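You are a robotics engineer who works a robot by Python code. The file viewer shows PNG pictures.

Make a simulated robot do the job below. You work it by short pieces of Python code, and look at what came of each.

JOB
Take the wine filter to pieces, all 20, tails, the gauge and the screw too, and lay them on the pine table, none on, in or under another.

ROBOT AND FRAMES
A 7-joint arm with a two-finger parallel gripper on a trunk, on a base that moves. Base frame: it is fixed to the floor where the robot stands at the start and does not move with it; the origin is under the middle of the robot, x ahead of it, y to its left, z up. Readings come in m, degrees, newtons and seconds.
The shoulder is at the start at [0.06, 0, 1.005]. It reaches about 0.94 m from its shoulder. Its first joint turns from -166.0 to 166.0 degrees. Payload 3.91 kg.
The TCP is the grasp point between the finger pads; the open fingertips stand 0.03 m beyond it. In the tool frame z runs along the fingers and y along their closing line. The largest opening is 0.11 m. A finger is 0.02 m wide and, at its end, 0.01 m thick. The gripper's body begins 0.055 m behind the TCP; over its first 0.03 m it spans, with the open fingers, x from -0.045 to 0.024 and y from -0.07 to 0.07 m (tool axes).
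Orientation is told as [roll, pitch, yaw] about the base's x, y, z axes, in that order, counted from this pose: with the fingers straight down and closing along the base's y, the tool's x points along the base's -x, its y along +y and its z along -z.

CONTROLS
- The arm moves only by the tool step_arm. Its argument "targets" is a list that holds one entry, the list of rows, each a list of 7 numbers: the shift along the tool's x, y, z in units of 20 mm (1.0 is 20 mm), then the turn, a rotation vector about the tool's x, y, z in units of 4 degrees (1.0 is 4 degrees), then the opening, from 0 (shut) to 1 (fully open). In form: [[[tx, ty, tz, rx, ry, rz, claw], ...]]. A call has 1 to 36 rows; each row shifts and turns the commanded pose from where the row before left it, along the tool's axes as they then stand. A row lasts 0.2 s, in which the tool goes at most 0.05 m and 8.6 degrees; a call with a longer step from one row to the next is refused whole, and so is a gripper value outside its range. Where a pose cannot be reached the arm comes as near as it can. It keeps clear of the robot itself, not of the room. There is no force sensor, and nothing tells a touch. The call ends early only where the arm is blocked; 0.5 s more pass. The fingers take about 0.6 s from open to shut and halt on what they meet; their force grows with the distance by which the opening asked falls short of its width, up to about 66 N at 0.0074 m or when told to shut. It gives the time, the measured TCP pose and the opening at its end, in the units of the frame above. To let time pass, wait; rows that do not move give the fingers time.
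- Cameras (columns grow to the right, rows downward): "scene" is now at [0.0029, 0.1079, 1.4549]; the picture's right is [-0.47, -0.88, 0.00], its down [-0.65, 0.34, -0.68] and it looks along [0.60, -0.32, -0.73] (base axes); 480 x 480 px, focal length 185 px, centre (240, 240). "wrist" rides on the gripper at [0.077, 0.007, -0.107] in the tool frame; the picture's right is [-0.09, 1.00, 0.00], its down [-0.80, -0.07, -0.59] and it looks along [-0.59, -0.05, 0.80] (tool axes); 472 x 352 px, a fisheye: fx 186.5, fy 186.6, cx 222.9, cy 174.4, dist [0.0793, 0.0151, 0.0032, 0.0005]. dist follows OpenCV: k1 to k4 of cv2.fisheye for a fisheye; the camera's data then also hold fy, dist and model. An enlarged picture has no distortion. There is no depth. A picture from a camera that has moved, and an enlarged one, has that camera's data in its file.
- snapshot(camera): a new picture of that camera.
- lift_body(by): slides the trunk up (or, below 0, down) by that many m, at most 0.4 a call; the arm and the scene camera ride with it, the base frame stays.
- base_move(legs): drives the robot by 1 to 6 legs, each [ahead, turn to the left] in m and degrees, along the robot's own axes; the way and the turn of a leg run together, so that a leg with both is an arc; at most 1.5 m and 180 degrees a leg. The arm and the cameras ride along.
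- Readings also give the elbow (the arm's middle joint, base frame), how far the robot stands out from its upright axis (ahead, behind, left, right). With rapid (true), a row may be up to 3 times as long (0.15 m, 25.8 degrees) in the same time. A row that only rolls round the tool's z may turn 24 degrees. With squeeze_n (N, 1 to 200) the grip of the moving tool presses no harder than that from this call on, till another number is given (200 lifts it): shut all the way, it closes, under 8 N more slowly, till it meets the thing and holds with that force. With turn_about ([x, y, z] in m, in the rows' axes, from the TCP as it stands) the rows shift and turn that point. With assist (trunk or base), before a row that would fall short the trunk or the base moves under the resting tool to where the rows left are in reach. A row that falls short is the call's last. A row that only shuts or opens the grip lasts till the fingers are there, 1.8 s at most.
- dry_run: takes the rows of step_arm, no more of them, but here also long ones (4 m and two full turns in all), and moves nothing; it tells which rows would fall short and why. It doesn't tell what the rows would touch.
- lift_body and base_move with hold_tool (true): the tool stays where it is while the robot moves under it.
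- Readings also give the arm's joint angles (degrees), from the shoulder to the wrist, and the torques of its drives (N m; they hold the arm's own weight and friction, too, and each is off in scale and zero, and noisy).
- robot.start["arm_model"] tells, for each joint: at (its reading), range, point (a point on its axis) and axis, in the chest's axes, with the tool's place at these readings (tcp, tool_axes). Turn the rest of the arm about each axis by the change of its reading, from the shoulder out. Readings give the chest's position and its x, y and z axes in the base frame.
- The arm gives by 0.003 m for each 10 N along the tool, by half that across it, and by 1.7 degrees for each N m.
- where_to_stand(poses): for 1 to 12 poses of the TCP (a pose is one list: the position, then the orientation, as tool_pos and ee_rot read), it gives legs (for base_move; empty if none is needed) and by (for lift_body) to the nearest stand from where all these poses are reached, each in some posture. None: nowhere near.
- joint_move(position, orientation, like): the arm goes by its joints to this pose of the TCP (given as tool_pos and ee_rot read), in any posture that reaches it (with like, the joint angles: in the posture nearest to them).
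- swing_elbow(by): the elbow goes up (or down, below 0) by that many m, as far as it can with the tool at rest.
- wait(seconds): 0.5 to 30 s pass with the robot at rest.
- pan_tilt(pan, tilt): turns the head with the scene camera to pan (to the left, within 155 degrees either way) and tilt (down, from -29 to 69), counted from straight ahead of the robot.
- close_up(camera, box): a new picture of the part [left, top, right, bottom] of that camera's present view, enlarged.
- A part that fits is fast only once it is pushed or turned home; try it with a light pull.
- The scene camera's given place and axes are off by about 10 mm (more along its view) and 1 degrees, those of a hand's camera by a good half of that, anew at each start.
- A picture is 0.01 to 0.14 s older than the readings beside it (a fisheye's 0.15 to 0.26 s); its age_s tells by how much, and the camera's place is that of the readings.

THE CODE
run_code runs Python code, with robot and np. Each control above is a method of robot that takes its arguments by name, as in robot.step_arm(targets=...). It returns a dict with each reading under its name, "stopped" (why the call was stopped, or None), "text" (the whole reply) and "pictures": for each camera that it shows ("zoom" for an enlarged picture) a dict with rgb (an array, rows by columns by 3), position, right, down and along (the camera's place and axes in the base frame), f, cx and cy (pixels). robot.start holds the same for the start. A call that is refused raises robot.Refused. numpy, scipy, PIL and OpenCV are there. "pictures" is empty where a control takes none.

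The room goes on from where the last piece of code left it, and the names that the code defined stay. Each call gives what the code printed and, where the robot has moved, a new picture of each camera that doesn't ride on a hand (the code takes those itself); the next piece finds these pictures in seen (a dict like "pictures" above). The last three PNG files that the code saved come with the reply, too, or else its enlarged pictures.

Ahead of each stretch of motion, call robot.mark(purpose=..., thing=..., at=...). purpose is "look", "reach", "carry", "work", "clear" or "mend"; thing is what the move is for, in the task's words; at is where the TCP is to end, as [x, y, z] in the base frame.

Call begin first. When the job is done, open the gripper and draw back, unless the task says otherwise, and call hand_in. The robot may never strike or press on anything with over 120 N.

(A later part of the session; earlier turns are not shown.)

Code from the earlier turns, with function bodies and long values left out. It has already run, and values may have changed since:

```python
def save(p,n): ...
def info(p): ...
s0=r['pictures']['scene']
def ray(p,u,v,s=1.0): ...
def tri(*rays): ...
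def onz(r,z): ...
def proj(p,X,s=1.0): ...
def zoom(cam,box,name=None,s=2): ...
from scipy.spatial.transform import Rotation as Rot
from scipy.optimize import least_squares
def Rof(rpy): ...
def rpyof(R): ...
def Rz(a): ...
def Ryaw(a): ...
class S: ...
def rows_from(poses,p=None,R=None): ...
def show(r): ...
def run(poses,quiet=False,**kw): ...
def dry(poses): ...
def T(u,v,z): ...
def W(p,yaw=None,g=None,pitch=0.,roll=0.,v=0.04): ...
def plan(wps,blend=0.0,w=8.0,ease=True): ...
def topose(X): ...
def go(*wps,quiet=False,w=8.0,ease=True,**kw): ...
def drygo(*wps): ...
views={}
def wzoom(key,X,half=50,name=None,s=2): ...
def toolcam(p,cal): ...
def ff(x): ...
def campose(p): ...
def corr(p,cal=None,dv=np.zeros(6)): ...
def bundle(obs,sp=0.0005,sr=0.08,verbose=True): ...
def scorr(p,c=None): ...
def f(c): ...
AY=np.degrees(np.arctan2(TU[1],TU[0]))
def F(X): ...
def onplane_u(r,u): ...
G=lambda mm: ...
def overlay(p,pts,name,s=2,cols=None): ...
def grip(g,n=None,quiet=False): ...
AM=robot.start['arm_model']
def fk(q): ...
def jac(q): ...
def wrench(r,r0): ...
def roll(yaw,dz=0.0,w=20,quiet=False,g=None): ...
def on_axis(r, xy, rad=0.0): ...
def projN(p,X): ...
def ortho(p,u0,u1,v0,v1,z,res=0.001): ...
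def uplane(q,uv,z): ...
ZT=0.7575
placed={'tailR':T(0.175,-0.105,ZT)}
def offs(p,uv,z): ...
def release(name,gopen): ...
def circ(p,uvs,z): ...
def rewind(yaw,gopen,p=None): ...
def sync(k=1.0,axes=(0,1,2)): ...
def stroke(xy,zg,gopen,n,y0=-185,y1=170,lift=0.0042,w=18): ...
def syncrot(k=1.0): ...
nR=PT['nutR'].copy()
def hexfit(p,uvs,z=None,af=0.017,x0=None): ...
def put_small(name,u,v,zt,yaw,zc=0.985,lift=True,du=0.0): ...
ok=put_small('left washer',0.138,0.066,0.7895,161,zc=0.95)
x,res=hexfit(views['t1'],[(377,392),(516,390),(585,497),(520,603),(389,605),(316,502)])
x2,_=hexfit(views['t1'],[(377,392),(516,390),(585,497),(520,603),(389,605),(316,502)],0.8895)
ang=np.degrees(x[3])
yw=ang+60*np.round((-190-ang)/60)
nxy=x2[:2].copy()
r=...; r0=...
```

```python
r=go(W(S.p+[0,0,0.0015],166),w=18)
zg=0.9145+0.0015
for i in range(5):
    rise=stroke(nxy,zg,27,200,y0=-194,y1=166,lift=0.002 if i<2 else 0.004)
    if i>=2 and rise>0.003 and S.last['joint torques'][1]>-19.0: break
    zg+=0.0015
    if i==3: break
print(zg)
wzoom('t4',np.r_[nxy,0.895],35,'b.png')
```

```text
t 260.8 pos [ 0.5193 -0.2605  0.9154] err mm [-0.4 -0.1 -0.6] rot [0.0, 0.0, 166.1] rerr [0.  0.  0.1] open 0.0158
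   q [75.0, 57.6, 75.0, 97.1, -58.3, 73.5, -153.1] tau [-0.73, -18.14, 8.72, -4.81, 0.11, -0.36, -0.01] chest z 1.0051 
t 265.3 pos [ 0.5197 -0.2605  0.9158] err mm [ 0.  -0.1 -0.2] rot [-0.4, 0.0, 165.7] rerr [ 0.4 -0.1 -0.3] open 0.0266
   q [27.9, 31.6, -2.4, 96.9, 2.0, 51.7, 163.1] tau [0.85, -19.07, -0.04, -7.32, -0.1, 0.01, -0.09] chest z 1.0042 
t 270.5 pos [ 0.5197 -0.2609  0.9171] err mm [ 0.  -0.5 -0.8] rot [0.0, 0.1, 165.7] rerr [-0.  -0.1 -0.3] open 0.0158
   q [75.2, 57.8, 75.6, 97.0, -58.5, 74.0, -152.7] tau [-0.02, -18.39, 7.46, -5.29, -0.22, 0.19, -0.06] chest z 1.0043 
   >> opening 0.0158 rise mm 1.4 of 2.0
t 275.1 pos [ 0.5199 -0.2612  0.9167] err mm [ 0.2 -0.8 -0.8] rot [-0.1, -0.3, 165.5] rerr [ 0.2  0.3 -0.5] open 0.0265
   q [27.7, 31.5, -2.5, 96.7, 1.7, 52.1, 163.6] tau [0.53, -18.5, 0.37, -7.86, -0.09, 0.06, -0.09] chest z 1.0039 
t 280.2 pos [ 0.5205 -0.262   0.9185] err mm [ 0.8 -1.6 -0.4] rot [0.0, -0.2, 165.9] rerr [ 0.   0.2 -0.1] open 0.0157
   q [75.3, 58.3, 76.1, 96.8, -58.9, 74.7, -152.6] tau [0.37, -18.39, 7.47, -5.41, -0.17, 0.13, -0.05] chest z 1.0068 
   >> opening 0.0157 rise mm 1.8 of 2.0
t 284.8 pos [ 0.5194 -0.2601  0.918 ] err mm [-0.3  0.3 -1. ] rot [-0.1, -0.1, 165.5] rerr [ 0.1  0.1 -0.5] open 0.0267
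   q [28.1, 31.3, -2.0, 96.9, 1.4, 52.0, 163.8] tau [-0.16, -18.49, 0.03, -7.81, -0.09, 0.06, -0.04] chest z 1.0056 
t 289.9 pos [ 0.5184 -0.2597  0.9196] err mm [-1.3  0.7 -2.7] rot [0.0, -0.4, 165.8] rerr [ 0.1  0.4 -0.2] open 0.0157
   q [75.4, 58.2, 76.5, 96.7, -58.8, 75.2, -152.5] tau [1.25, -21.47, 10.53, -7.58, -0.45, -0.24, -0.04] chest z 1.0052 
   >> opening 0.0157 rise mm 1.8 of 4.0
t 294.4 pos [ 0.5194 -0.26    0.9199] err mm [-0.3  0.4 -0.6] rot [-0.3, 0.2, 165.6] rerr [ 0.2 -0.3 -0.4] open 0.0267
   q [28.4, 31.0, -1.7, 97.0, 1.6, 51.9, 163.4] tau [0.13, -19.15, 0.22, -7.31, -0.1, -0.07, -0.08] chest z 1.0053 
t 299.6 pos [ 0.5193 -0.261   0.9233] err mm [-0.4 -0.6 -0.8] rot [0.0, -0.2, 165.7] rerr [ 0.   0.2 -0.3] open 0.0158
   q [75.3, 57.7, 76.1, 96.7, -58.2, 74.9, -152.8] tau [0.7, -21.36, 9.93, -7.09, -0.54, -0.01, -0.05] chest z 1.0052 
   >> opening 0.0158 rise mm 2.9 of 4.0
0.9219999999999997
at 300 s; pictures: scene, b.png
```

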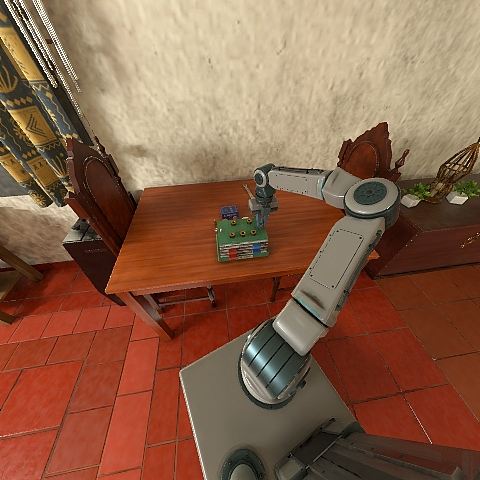

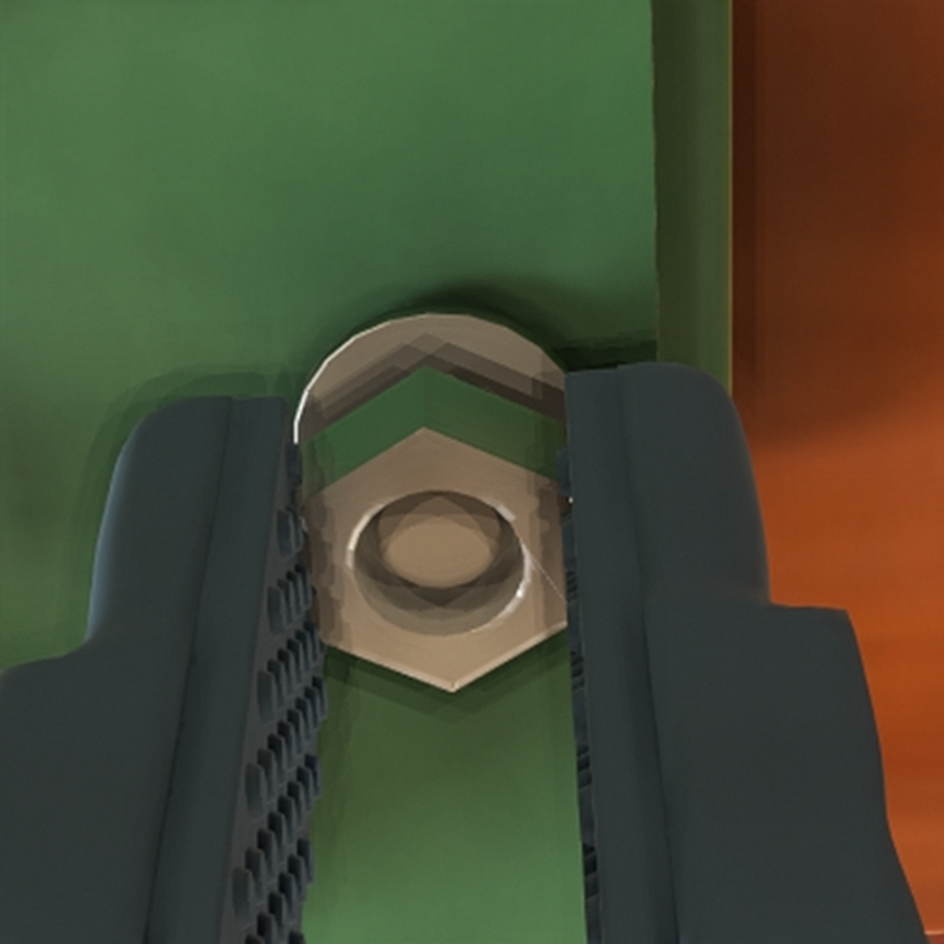

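```python
rise=stroke(nxy,zg,27,200,y0=-194,y1=166,lift=0.0045)
wzoom('t4',np.r_[nxy,0.895],35,'b.png')
```

```text
t 304.3 pos [ 0.5181 -0.2606  0.9233] err mm [-1.6 -0.2  1.3] rot [-0.2, 0.2, 165.5] rerr [ 0.1 -0.2 -0.5] open 0.0268
   q [28.7, 30.8, -1.3, 96.8, 1.3, 52.3, 163.9] tau [-0.26, -18.23, 0.01, -7.98, 0.04, 0.03, -0.04] chest z 1.0051 
t 309.4 pos [ 0.5187 -0.2606  0.9272] err mm [-1.  -0.2 -0.2] rot [-0.1, 0.1, 165.6] rerr [ 0.1 -0.1 -0.4] open 0.016
   q [75.5, 57.3, 76.6, 96.4, -57.7, 75.2, -153.1] tau [-0.18, -18.33, 7.44, -5.16, 0.0, 0.01, 0.0] chest z 1.0051 
   >> opening 0.016 rise mm 3.9 of 4.5
at 309 s; pictures: scene, b.png
```

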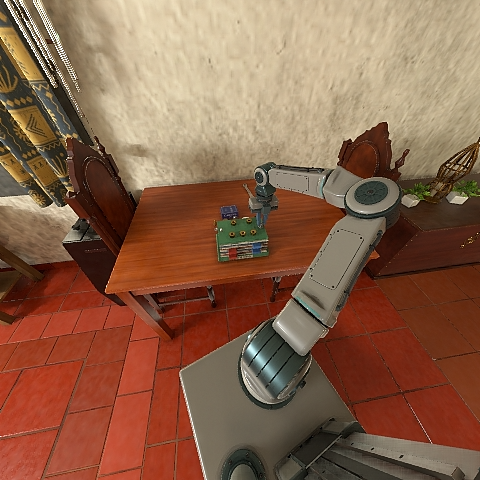

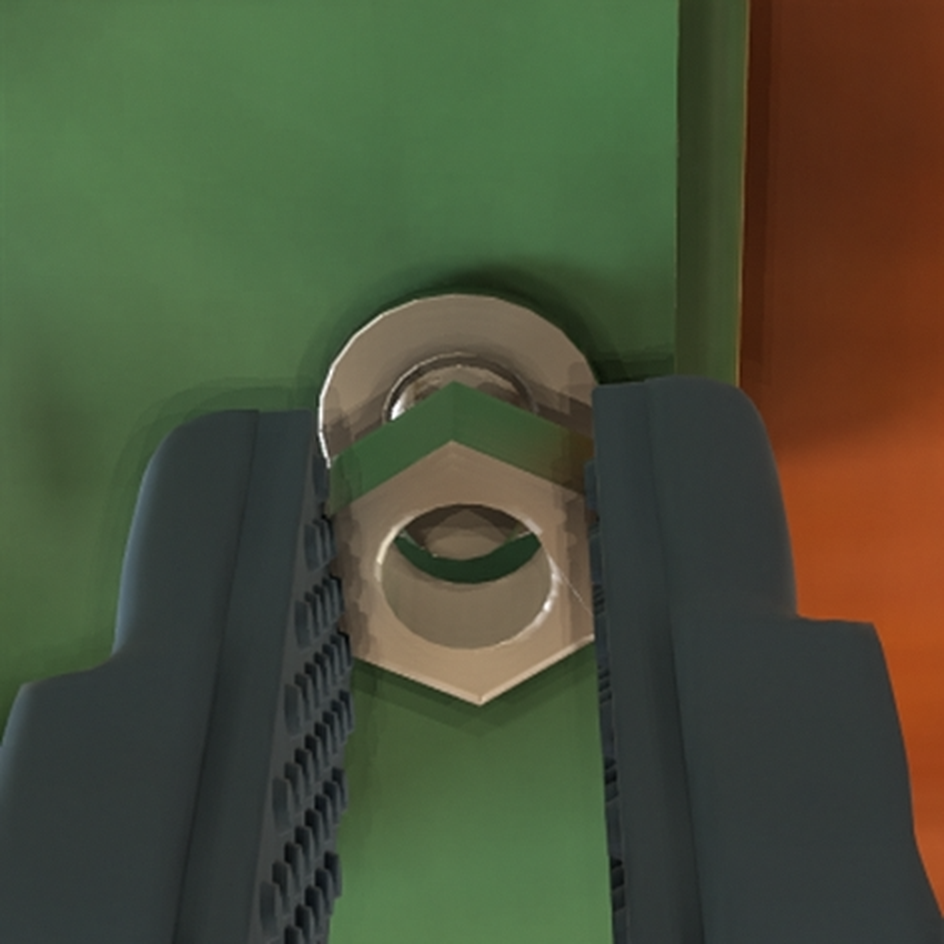

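```python
sync(0.6);syncrot(0.6)
ok=put_small('right nut',0.136,-0.118,0.7915,150,zc=0.95)
if ok:
    release('right nut',26)
    robot.mark(purpose='reach',thing='right washer',at=[nxy[0],nxy[1],0.912])
    go(W(S.p+[0,0,0.05],v=0.025),W(T(0.133,-0.115,0.945),155,G(28)),W(np.r_[nxy,0.945],160),W(np.r_[nxy,0.928],v=0.02))
    p=wzoom('t1',np.r_[nxy,0.885],35,'a.png')
```

```text
z 0.78964 meas 0.7943 ez 4.1 fz -8.5
t 315.9 pos [ 0.5208 -0.2614  0.9289] err mm [ 1.1 -1.   0.9] rot [-0.3, -0.2, 159.9] rerr [ 0.4  0.1 -0.1] open 0.0281
   q [75.0, 57.0, 75.8, 96.0, -57.0, 74.9, -147.8] tau [-0.16, -17.86, 7.6, -5.16, 0.07, 0.1, -0.1] chest z 1.0059
at 316 s; pictures: scene, a.png
```

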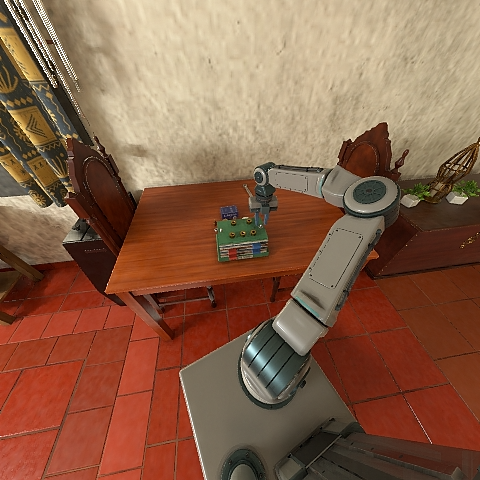

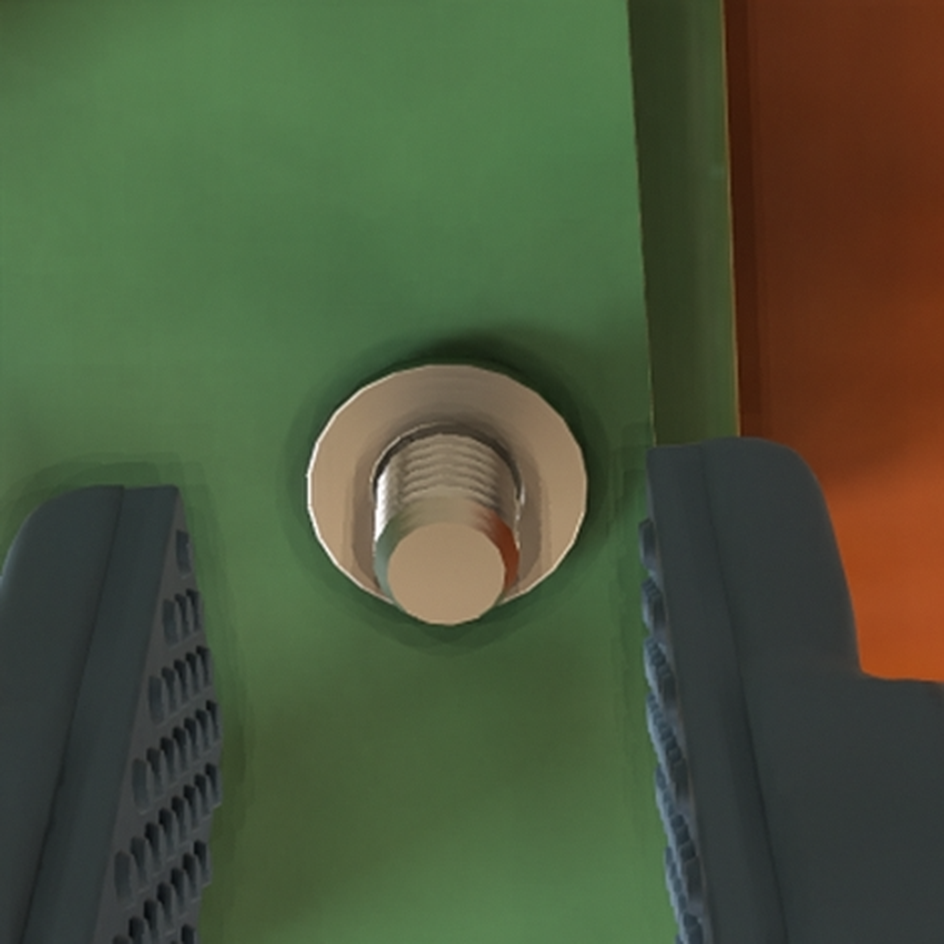

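```python
d,c=circ(views['t1'],[(308,485),(587,480),(447,364),(350,402),(545,400)],0.8815);print(d,c)
sync(0.5);syncrot(0.6)
r00=S.last
xy=S.p[:2]+d*0.7
r=go(W(np.r_[xy,0.915],g=G(25),v=0.012),W(np.r_[xy,0.9108],v=0.004));fz=wrench(r,r00)[2];print(fz)
if fz>-1.5:
    r=go(W(np.r_[xy,0.9095],v=0.004));fz=wrench(r,r00)[2];print(fz)
r0=grip(0,20)
robot.mark(purpose='carry',thing='right washer',at=list(T(0.138,0.018,0.79)))
if r0['opening']>0.017:
    r=go(W(S.p+[0,0,0.018],v=0.006));print(wrench(r,r0))
wzoom('t2',np.r_[nxy,0.895],35,'a.png')
```

```text
[-0.0016 -0.0007] [ 0.5194 -0.2611  0.0098]
t 316.9 pos [ 0.5192 -0.2613  0.9124] err mm [0.1 0.1 1.6] rot [-0.3, -0.3, 159.9] rerr [ 0.2  0.1 -0. ] open 0.0258
   q [74.8, 57.9, 74.5, 96.9, -58.1, 73.3, -147.3] tau [0.4, -18.01, 6.93, -3.74, 0.08, -0.05, -0.01] chest z 1.0059 
-2.3918300412509614
t 317.9 pos [ 0.519  -0.2617  0.9122] err mm [-0.1 -0.3  1.4] rot [0.0, -0.2, 160.0] rerr [-0.1  0.1  0.1] open 0.0186
   q [74.9, 57.8, 74.4, 97.1, -58.4, 73.1, -147.1] tau [0.2, -17.63, 6.75, -3.83, 0.03, -0.02, -0.01] chest z 1.0059 
t 319.2 pos [ 0.5202 -0.2606  0.9297] err mm [1.1 0.8 0.9] rot [-0.1, -0.2, 160.0] rerr [-0.   0.1  0.1] open 0.0186
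   q [75.2, 56.5, 75.6, 96.2, -56.7, 74.6, -148.1] tau [0.25, -18.28, 7.53, -5.14, 0.02, 0.09, -0.07] chest z 1.0059 
[ 0.6966 -1.0175  3.3359  0.1806  0.2275  0.0581]
at 319 s; pictures: scene, a.png
```

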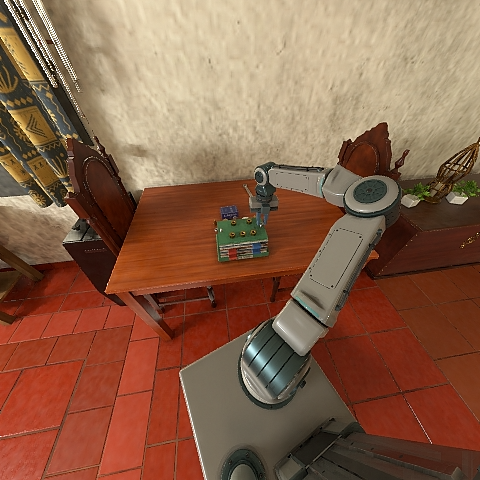

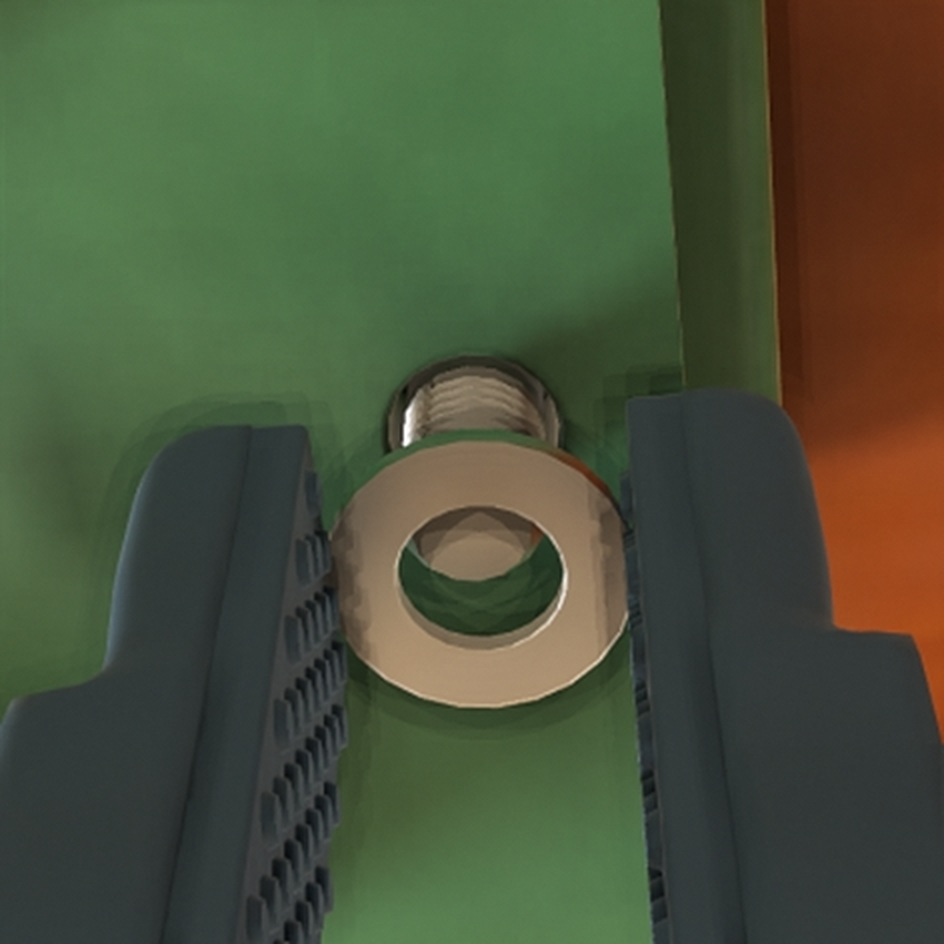

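```python
ok=put_small('right washer',0.137,0.019,0.790,160,zc=0.95)
cb=T(-0.0403,0.0,0.893)
if ok:
    release('right washer',26)
    robot.mark(purpose='reach',thing='head plate',at=[cb[0],cb[1],0.914])
    go(W(S.p+[0,0,0.05],v=0.025),W(T(0.132,0.018,0.945),150,G(30)),W(np.r_[cb[:2],0.955],AY+90,G(36)),W(np.r_[cb[:2],0.94],v=0.02))
    p=wzoom('t1',cb,45); overlay(corr(p),[cb],'a.png')
    sb=zoom('scene',[200,195,280,275],'c.png')
```

```text
z 0.7881400000000002 meas 0.7904 ez 1.7 fz -4.8
t 327.7 pos [ 0.5102 -0.1622  0.9403] err mm [-0.4  0.4  0.3] rot [0.2, 0.0, 71.0] rerr [ 0.1  0.2 -0.2] open 0.0377
   q [65.8, 39.2, 64.0, 106.1, -40.4, 61.5, -56.8] tau [0.48, -14.9, 5.38, -6.39, -0.04, 0.04, -0.09] chest z 1.0035
at 328 s; pictures: scene, a.png, c.png
```

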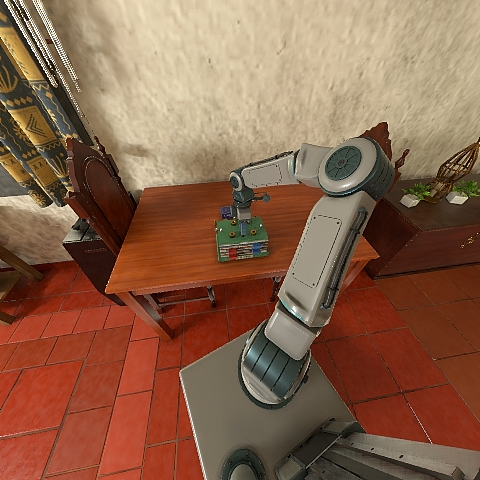

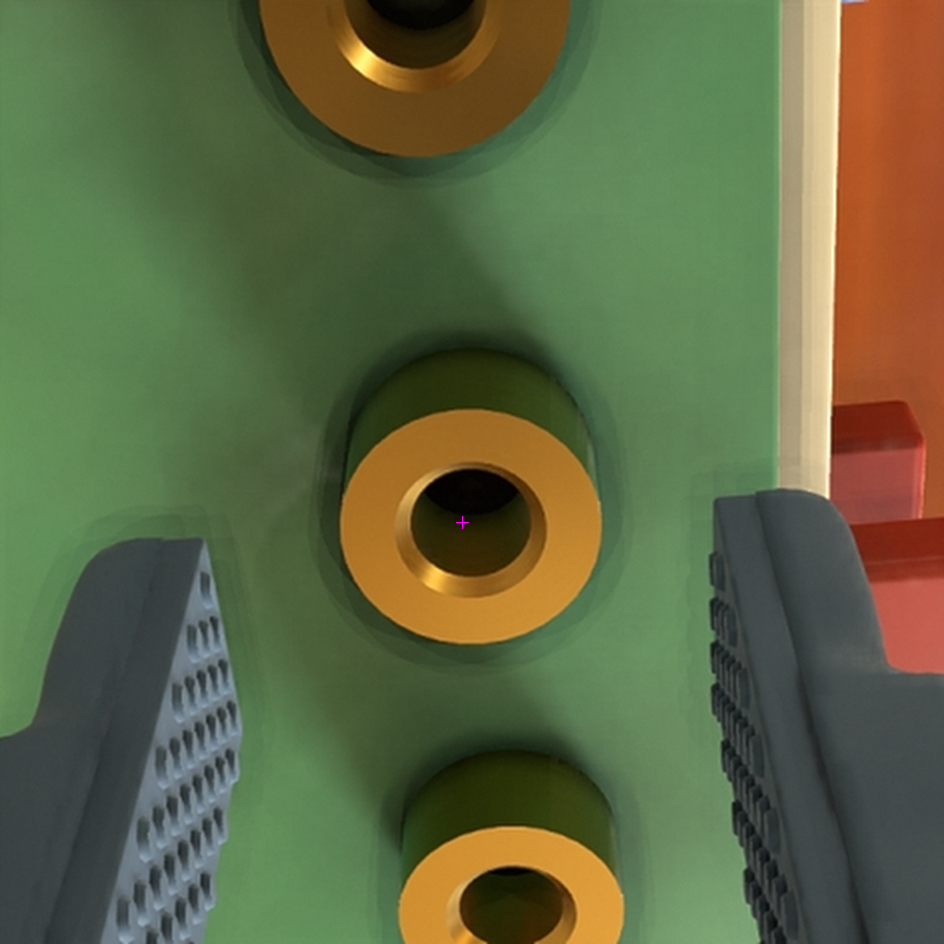

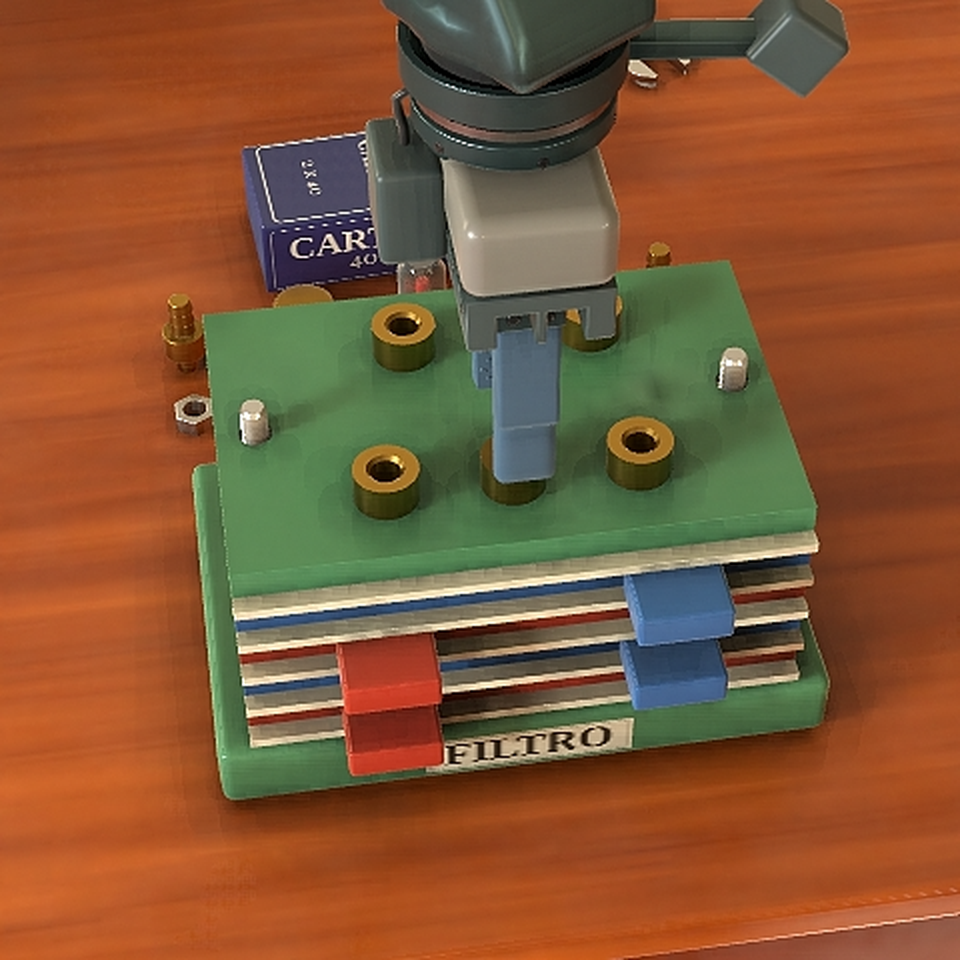

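```python
d,c=circ(views['t1'],[(341,525),(602,523),(470,408),(472,644)],0.894);print(d,c)
go(W(np.r_[S.p[:2]+d,0.9132],v=0.015),quiet=True)
r0=grip(0,200)
robot.mark(purpose='carry',thing='head plate',at=list(T(0.07,-0.265,0.803)))
r=go(W(S.p+[0,0,0.011],v=0.004));print(wrench(r,r0))
sb=zoom('scene',[205,200,280,275],'c.png')
```

```text
[-0.0005  0.0001] [ 0.5099 -0.1619  0.012 ]
t 329.8 pos [ 0.5102 -0.1616  0.913 ] err mm [ 0.1  1.  -0.2] rot [0.0, 0.2, 71.1] rerr [-0.2  0.1 -0.1] open 0.0235
   q [64.7, 41.4, 62.2, 107.9, -43.6, 58.5, -54.4] tau [0.25, -15.72, 5.35, -5.61, -0.02, 0.03, -0.02] chest z 1.0057 
t 331.0 pos [ 0.5083 -0.162   0.9252] err mm [-1.8  0.6  1. ] rot [0.3, 0.2, 71.0] rerr [-0.1  0.3 -0.2] open 0.0235
   q [65.3, 40.5, 63.1, 107.3, -42.2, 59.9, -55.4] tau [0.51, -18.35, 7.31, -8.55, -0.22, -0.16, -0.03] chest z 1.0056 
[ 1.6106 -1.0668  8.8357  0.0585  0.067   0.0095]
at 331 s; pictures: scene, c.png
```

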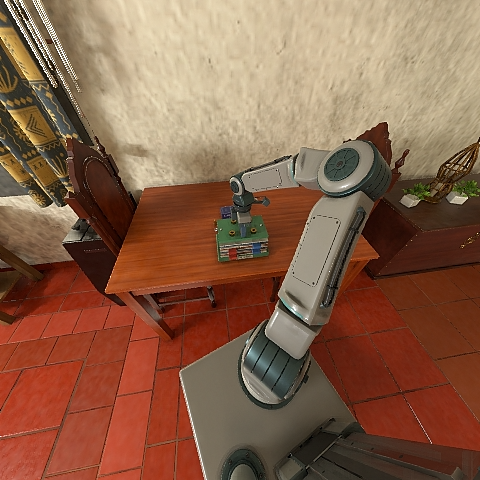

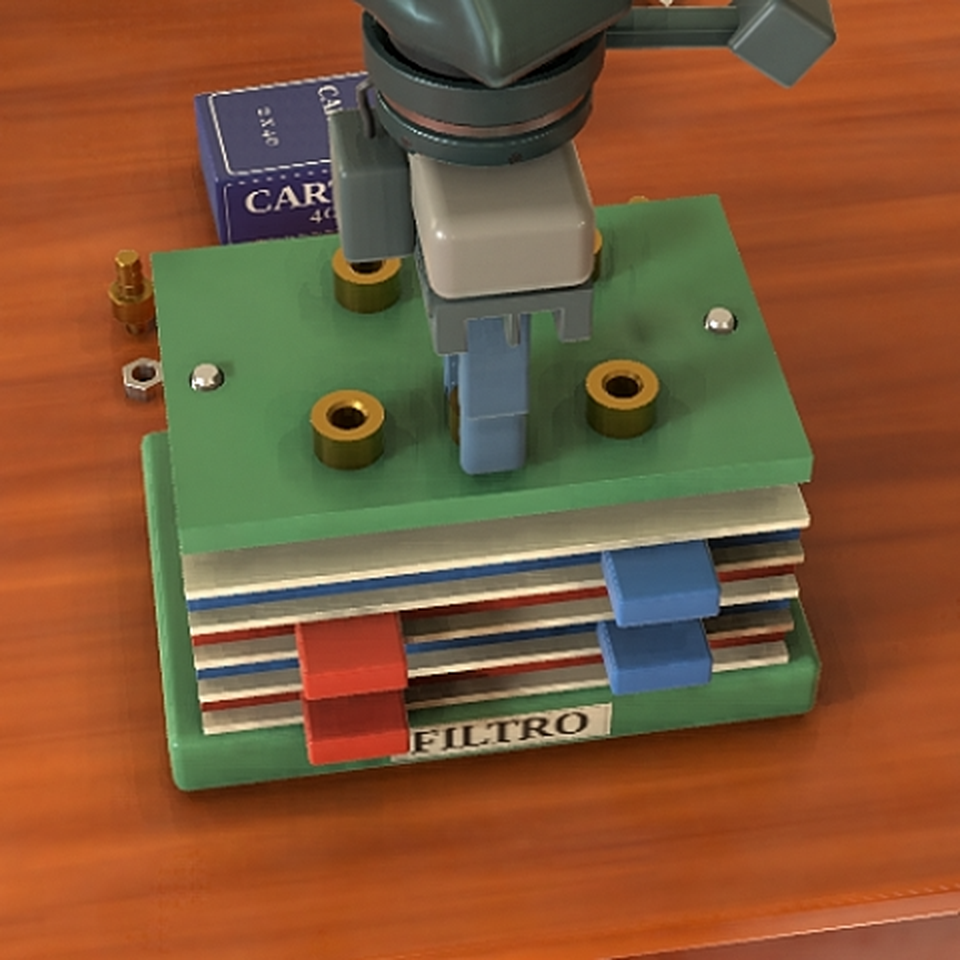

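```python
def setdown(p,zt,r0=None,thr=-3.0,n=6,step=0.002):
    r0=S.last if r0 is None else r0
    e0=r0['tool_pos'][2]-S.p[2]
    for i in range(n):
        r=go(W([p[0],p[1],zt-0.0015-step*i-0.6*e0],pitch=S.e[1],roll=S.e[0],yaw=S.e[2],v=0.005),quiet=True)
        ez=r['tool_pos'][2]-S.p[2]-e0;fz=wrench(r,r0)[2]
        print('z',round(S.p[2],4),'meas',r['tool_pos'][2],'ez',round(ez*1000,1),'fz',round(fz,1))
        if fz<thr or ez>0.0025: return True
    return False
ph=T(0.07,-0.268,0.805)
go(W(S.p+[0,0,0.02],v=0.008),W([S.p[0],S.p[1],0.965],v=0.02),W(T(0.05,-0.268,0.955),v=0.035),W(ph+[0,0,0.10],v=0.035),W(ph+[0,0,0.025],v=0.03),W(ph+[0,0,0.008],v=0.01))
setdown(ph,0.805,thr=-6)
sb=zoom('scene',[205,190,315,280],'c.png')
wzoom('t1',ph+[0,0,-0.03],120,'a.png')
```

```text
t 336.0 pos [ 0.5279 -0.452   0.8138] err mm [-0.9 -0.1  0.8] rot [0.2, 0.2, 71.0] rerr [-0.1  0.3 -0.2] open 0.0235
   q [69.2, 67.9, 53.4, 67.1, -53.2, 68.9, -87.6] tau [0.27, -28.89, 8.23, -7.17, -0.03, -0.26, -0.06] chest z 1.0031 
z 0.803 meas 0.8037 ez -0.1 fz -0.1
z 0.801 meas 0.8038 ez 2.0 fz -3.0
z 0.799 meas 0.8038 ez 4.0 fz -6.9
at 338 s; pictures: scene, c.png, a.png
```

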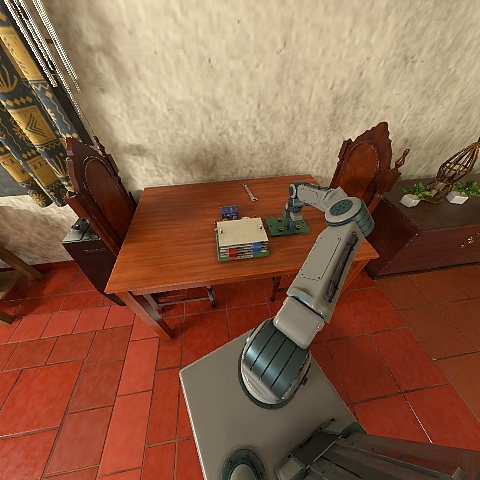

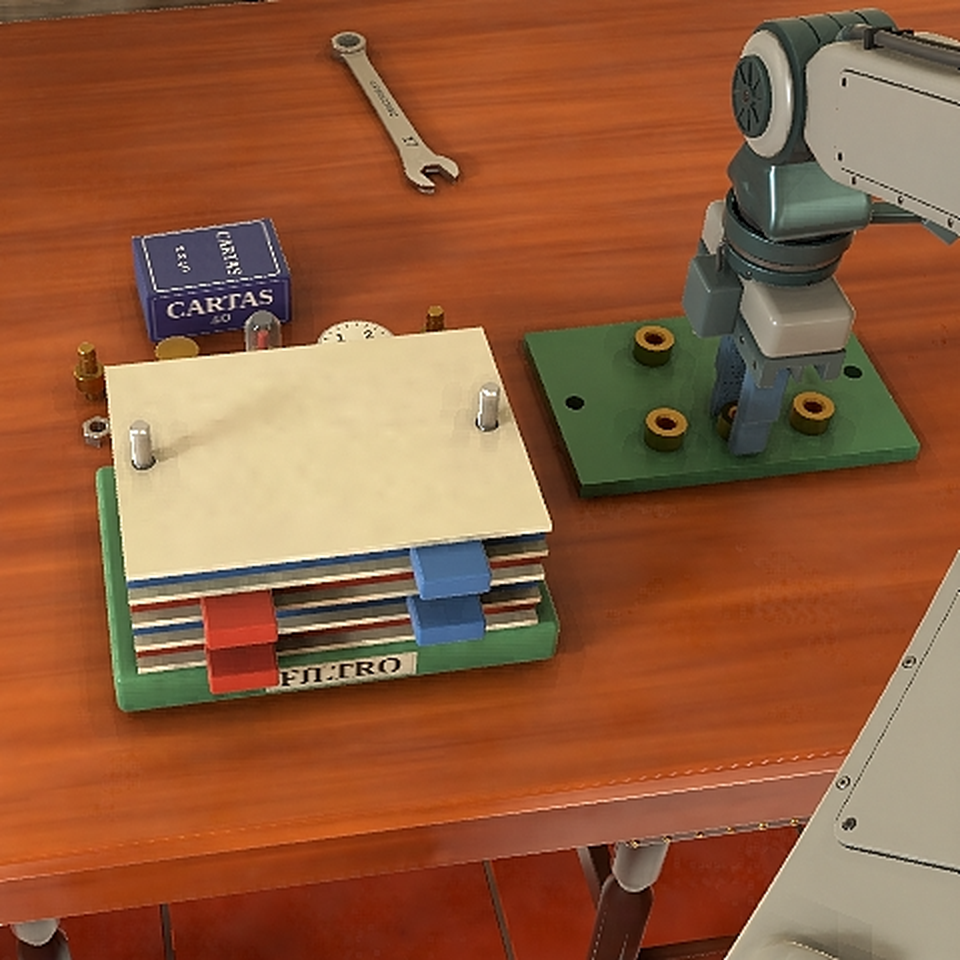

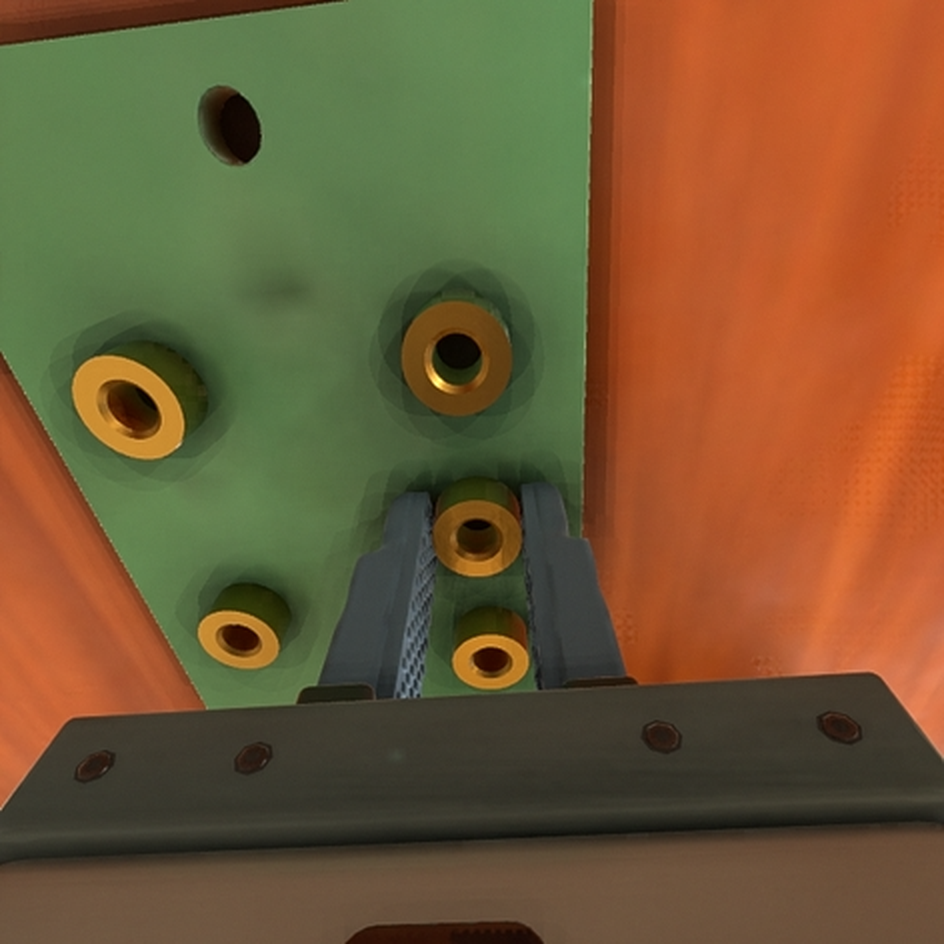

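```python
placed['head']=T(0.11,-0.268,ZT)
ZT=0.760
def Rsheet(th,side=1,dyaw=0):
    return Rof([side*(90-th),0,AY-side*90+dyaw])
def tip2tcp(tip,R): return np.array(tip)-0.03*R[:,2]
def pose6(p,R): return [float(x) for x in p]+[float(x) for x in rpyof(R)]
for side in (1,-1):
    L=[]
    for z,th in [(0.874,0),(0.82,0),(0.92,0)]:
        R=Rsheet(th,side);L.append(pose6(tip2tcp(T(-0.071,0,z),R),R))
        L.append(pose6(tip2tcp(T(-0.11,0,z),R),R))
    r=robot.where_to_stand(poses=L);print(side,r['text'])
    for u,v in [(0.215,0.255),(0.04,0.48),(0.04,0.255),(-0.135,0.255)]:
        R=Rsheet(22,side);L.append(pose6(tip2tcp(T(u,v,0.82),R),R))
    R=Rof([0,-20,AY]);L.append(pose6(tip2tcp(T(0.03,-0.44,0.765),R),R))
    r=robot.where_to_stand(poses=L);print(side,r['text'])
print(S.last['text'])
```

```text
1 legs: [[0.0, -45.0], [-0.1061, 0.0], [0.0, 45.0]]
by: 0.0
1 legs: [[-0.075, 0.0]]
by: 0.1
-1 legs: [[0.0, -45.0], [-0.1061, 0.0], [0.0, 45.0]]
by: 0.0
-1 legs: [[-0.075, 0.0]]
by: 0.1
clock: 338.2
tool_pos: [0.5271, -0.4518, 0.8038]
ee_rot: [-0.1, 0.2, 71.1]
opening: 0.0235
joint angles: [69.1, 68.6, 52.8, 67.5, -53.6, 67.6, -87.4]
joint torques: [0.08, -24.54, 6.45, -6.11, -0.06, -0.22, -0.12]
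elbow: [0.2148, -0.3264, 1.1185]
joints allow a turn about the tool's z of: [310.0, -90.0]
trunk travel left (down, up): [-0.45, 0.16]
robot x, y, heading: [0.0021, -0.0033, -0.0]
stands out: [0.588, 0.25, 0.258, 0.549]
chest position: [0.0007, -0.0006, 1.0032]
chest axes: [[1.0, 0.0, -0.0001], [0.0, 1.0, 0.0002], [0.0001, -0.0002, 1.0]]
head pan, tilt: [-27.9, 47.2]
at 338 s; pictures: scene
```

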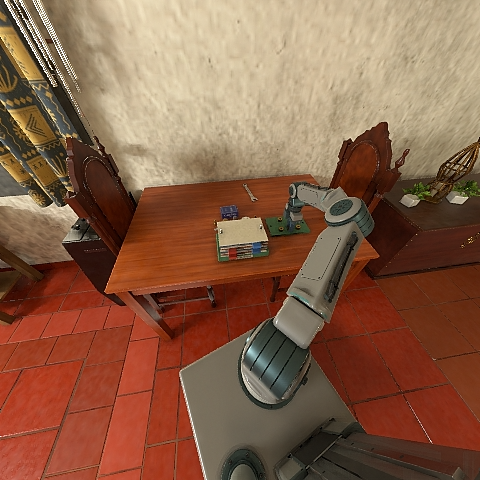

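```python
RNG=np.array(AM['range'])
def ik(p,R,chest,q0,elb=None,head=0):
    Rc=Rz(head);pl=Rc.T@(np.array(p)-chest);Rl=Rc.T@R
    def f(q):
        P,Q,ax,pt=fk(q)
        r=[(P-pl)*1000,Rot.from_matrix(Q@Rl.T).as_rotvec(degrees=True)*3]
        r.append([(q[2]-q0[2])*0.02] if elb is None else [(q[2]-elb)*0.2])
        return np.concatenate(r)
    s=least_squares(f,np.clip(q0,RNG[:,0]+1,RNG[:,1]-1),bounds=(RNG[:,0],RNG[:,1]))
    return s.x,np.linalg.norm(s.fun[:6])
def keyposes(side):
    K={}
    for n,u,z,th in [('S1pre',-0.10,0.874,0),('S4pre',-0.10,0.835,0),('S4',-0.071,0.835,0),('top',-0.071,0.912,0)]:
        R=Rsheet(th,side);K[n]=(tip2tcp(T(u,0,z),R),R)
    for n,u,v in [('L3o',0.217,0.46),('L3i',0.217,0.235),('L2o',0.045,0.48),('L1i',-0.138,0.255),('R2o',0.045,-0.495)]:
        R=Rsheet(20,side);K[n]=(tip2tcp(T(u,v,0.8125),R),R)
    R=Rof([0,-25,AY])
    for n,u,v,z in [('Pb',-0.082,-0.052,0.855),('Pr',-0.082,0.052,0.80),('R1i',-0.13,-0.31,0.765),('R1o',-0.13,-0.44,0.765),('L1o',-0.13,0.43,0.765),('L2i',0.043,0.307,0.765)]:
        K[n]=(tip2tcp(T(u,v,z),R),R)
    return K
for ch in ([-0.075,0.075,1.005],[-0.11,0,1.005],[-0.085,0.07,0.93]):
    ch=np.array(ch);print('chest',ch,'shoulder',F(ch+[0.06,0,0]))
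    for side in (-1,):
        for n,(p,R) in keyposes(side).items():
            best=None
            for q0 in ([50,50,50,110,-120,60,0],[30,50,50,60,-130,60,100],[30,50,50,60,-130,60,-100],[40,40,50,100,-60,50,0]):
                q,e=ik(p,R,ch,np.array(q0,float),elb=50)
                if best is None or e<best[1]-0.3: best=(q,e)
            print('  ',n,np.round(best[0]),round(best[1],1))
print('chest plate corner',onz(ray(scorr(s0),180,371),0.845))
```

```text
chest [-0.075  0.075  1.005] shoulder [-0.6144  0.0559  1.005 ]
   S1pre [ -22.   74.  -51.  141. -164.   99.  143.] 4.2
   S4pre [ -14.   73.  -41.  138. -164.  103.  134.] 3.3
   S4 [ -16.   74.  -44.  134. -164.   98.  136.] 3.5
   top [ -32.   84.  -67.  139. -164.   89.  161.] 5.7
   L3o [ -10.   95.   50.   12. -125.   36.   -5.] 5.8
   L3i [  27.   79.   50.   69. -154.   44.   24.] 0.0
   L2o [   2.   76.   50.   76. -141.   71.   30.] 0.0
   L1i [  27.   65.   50.  136. -153.   96.   53.] 0.0
   R2o [  85.   87.   50.   39. -149.  -32.   -9.] 0.0
   Pb [ 72.  37.  50. 116. -63.  24.  40.] 0.0
   Pr [ 59.  45.  50. 120. -92.  29.  77.] 0.0
   R1i [ 96.  59.  50.  99. -55.  26.  -4.] 0.0
   R1o [ 97.  68.  50.  74. -39.  39. -31.] 0.0
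   L1o [  8.  59.  50.  98. -88.  54. 104.] 0.0
   L2i [ 22.  67.  50.  79. -82.  49.  73.] 0.0
chest [-0.11   0.     1.005] shoulder [-0.6234 -0.0264  1.005 ]
   S1pre [ -10.   53.  -22.  140. -164.   97.  110.] 5.1
   S4pre [  -5.   59.  -17.  137. -164.  101.  108.] 3.4
   S4 [  -7.   59.  -20.  133. -164.   96.  110.] 3.7
   top [ -17.   49.  -31.  138. -164.   87.  112.] 9.0
   L3o [ -13.   95.   50.   12. -128.   32.   -2.] 51.7
   L3i [  16.   82.   50.   55. -146.   44.   18.] 0.0
   L2o [ -10.   83.   50.   54. -136.   66.   21.] 0.0
   L1i [  15.   65.   50.  126. -144.   94.   53.] 0.0
   R2o [  89.   80.   50.   65. -122.  -18.  -35.] 0.0
   Pb [ 61.  37.  50. 117. -70.  27.  57.] 0.0
   Pr [ 48.  46.  50. 117. -91.  34.  85.] 0.0
   R1i [ 91.  55.  50. 109. -71.  23.  21.] 0.0
   R1o [ 96.  63.  50.  90. -48.  31. -15.] 0.0
   L1o [ -2.  66.  50.  81. -84.  59.  98.] 0.0
   L2i [ 11.  72.  50.  64. -79.  54.  70.] 0.0
chest [-0.085  0.07   0.93 ] shoulder [-0.6223  0.0479  0.93  ]
   S1pre [ -38.   91.  -75.  144. -164.   88.  172.] 10.4
   S4pre [ -32.   79.  -63.  142. -164.   93.  155.] 5.6
   S4 [ -32.   82.  -65.  138. -164.   88.  157.] 6.1
   top [  91.  118.  106.  140. -164.   65.  -38.] 22.4
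   L3o [ -10.   89.   50.   12. -118.   38.  -14.] 8.4
   L3i [  26.   71.   50.   68. -143.   42.   18.] 0.0
   L2o [   2.   69.   50.   76. -134.   68.   25.] 0.0
   L1i [  24.   46.   50.  137. -141.   83.   57.] 0.0
   R2o [  86.   79.   50.   45. -151.  -31.   -2.] 0.0
   Pb [ 71.  28.  50. 112. -37.  28.  19.] 0.0
   Pr [ 58.  34.  50. 117. -65.  28.  56.] 0.0
   R1i [ 95.  49.  50.  99. -39.  30. -13.] 0.0
   R1o [ 96.  61.  50.  74. -33.  44. -32.] 0.0
   L1o [  8.  51.  50.  95. -76.  55.  95.] 0.0
   L2i [ 21.  60.  50.  75. -72.  52.  65.] 0.0
chest plate corner [0.1608 0.2171 0.845 ]
at 338 s; pictures: none, as the robot has not moved
```

```python
ch=np.array([-0.07,0.075,1.005])
def bestik(p,R,ch,elb=0,sg=-1,head=0):
    best=None
    for q7 in (-90,0,90):
        for q5 in (-40,0,40):
            az=-np.degrees(np.arctan2(p[1]-ch[1],p[0]-ch[0]-0.06))
            q,e=ik(p,R,ch,np.array([az,40,elb,100,q5,sg*60,q7],float),elb=elb,head=head)
            sc_=e+0.002*(abs(q[4])+abs(q[6]))
            if best is None or sc_<best[2]: best=(q,e,sc_)
            if e<0.5 and abs(q[4])<90: return q,e
    return best[:2]
for side in (-1,1):
    K=keyposes(side)
    R=Rsheet(20,side);K['L3o']=(tip2tcp(T(0.207,0.43,0.8125),R),R)
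    for n,(p,R) in K.items():
        if side==1 and n[0] in 'P' or (side==1 and n in('R1i','R1o','L1o','L2i')): continue
        sg=1 if n in('Pb','Pr','R1i','R1o','L1o','L2i') else -1
        q,e=bestik(p,R,ch,0,sg);print(side,n,np.round(q),round(e,1))
zc_=zoom('scene',[300,110,420,300],'a.png');zd_=zoom('scene',[50,120,250,340],'b.png')
qs=scorr(s0)
print('leg under table',onz(ray(qs,214,306),0),onz(ray(qs,273,302),0),onz(ray(qs,170,338),0),onz(ray(qs,317,317),0))
print('R chair at table edge',F(onz(ray(qs,327,195),ZT)),F(onz(ray(qs,358,232),ZT)),'corners',F(onz(ray(qs,378,257),ZT)),F(onz(ray(qs,312,175),ZT)))
print('L chair at table edge',F(onz(ray(qs,119,256),ZT)),F(onz(ray(qs,136,208),ZT)),'corners',F(onz(ray(qs,105,292),ZT)),F(onz(ray(qs,144,188),ZT)))
```

```text
-1 S1pre [  31.   49.    0.  142.  -12. -101.  -92.] 0.0
-1 S4pre [  31.   57.    0.  139.  -12. -105.  -93.] 0.0
-1 S4 [  29.   56.    0.  135.  -11. -100.  -92.] 0.0
-1 top [ 29.  42.   0. 140. -11. -92. -90.] 0.0
-1 L3o [ -13.   80.   -0.   40.   78.  -31. -155.] 0.0
-1 L3i [   2.   67.   -0.   70.   32.  -30. -113.] 0.0
-1 L2o [ -25.   63.   -0.   78.   65.  -46. -127.] 0.0
-1 L1i [-19.  46.  -0. 137.  38. -72. -88.] 0.0
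-1 R2o [ 71.  80.   0.  40.  90.  48. 157.] 0.0
-1 Pb [ 33.  27.   0. 117.  27.  13. -39.] 0.0
-1 Pr [ 20.  32.   0. 121.   8.   2.  -8.] 0.0
-1 R1i [ 63.  46.   0. 100.  48.  23. -86.] 0.0
-1 R1o [ 71.  57.   0.  75.  33.  38. -77.] 0.0
-1 L1o [-26.  46.  -0.  99. -47.  24.  86.] 0.0
-1 L2i [ -6.  54.  -0.  80. -25.  25.  45.] 0.0
1 S1pre [  31.   49.   -0.  142.  -12. -101.   88.] 0.0
1 S4pre [  31.   57.    0.  139.  -12. -105.   87.] 0.0
1 S4 [  29.   56.    0.  135.  -11. -100.   88.] 0.0
1 top [ 29.  42.   0. 140. -11. -92.  90.] 0.0
1 L3o [-13.  80.   0.  40.  78. -31.  25.] 0.0
1 L3i [  2.  67.   0.  70.  32. -30.  67.] 0.0
1 L2o [-25.  63.   0.  78.  65. -46.  53.] 0.0
1 L1i [ -83.   93.  -70.  137.   -1.  -37. -172.] 0.5
1 R2o [ 71.  80.   0.  40.  90.  48. -23.] 0.0
leg under table [0.6811 0.0152 0.    ] [ 0.4866 -0.425   0.    ] [0.6078 0.3868 0.    ] [ 0.2285 -0.655   0.    ]
R chair at table edge [ 0.3523 -0.6263  0.76  ] [-0.0025 -0.623   0.76  ] corners [-0.1714 -0.6171  0.76  ] [ 0.626 -0.642  0.76 ]
L chair at table edge [0.0347 0.5928 0.76  ] [0.4225 0.6005 0.76  ] corners [-0.1562  0.5942  0.76  ] [0.66   0.5987 0.76  ]
at 338 s; pictures: a.png, b.png
```

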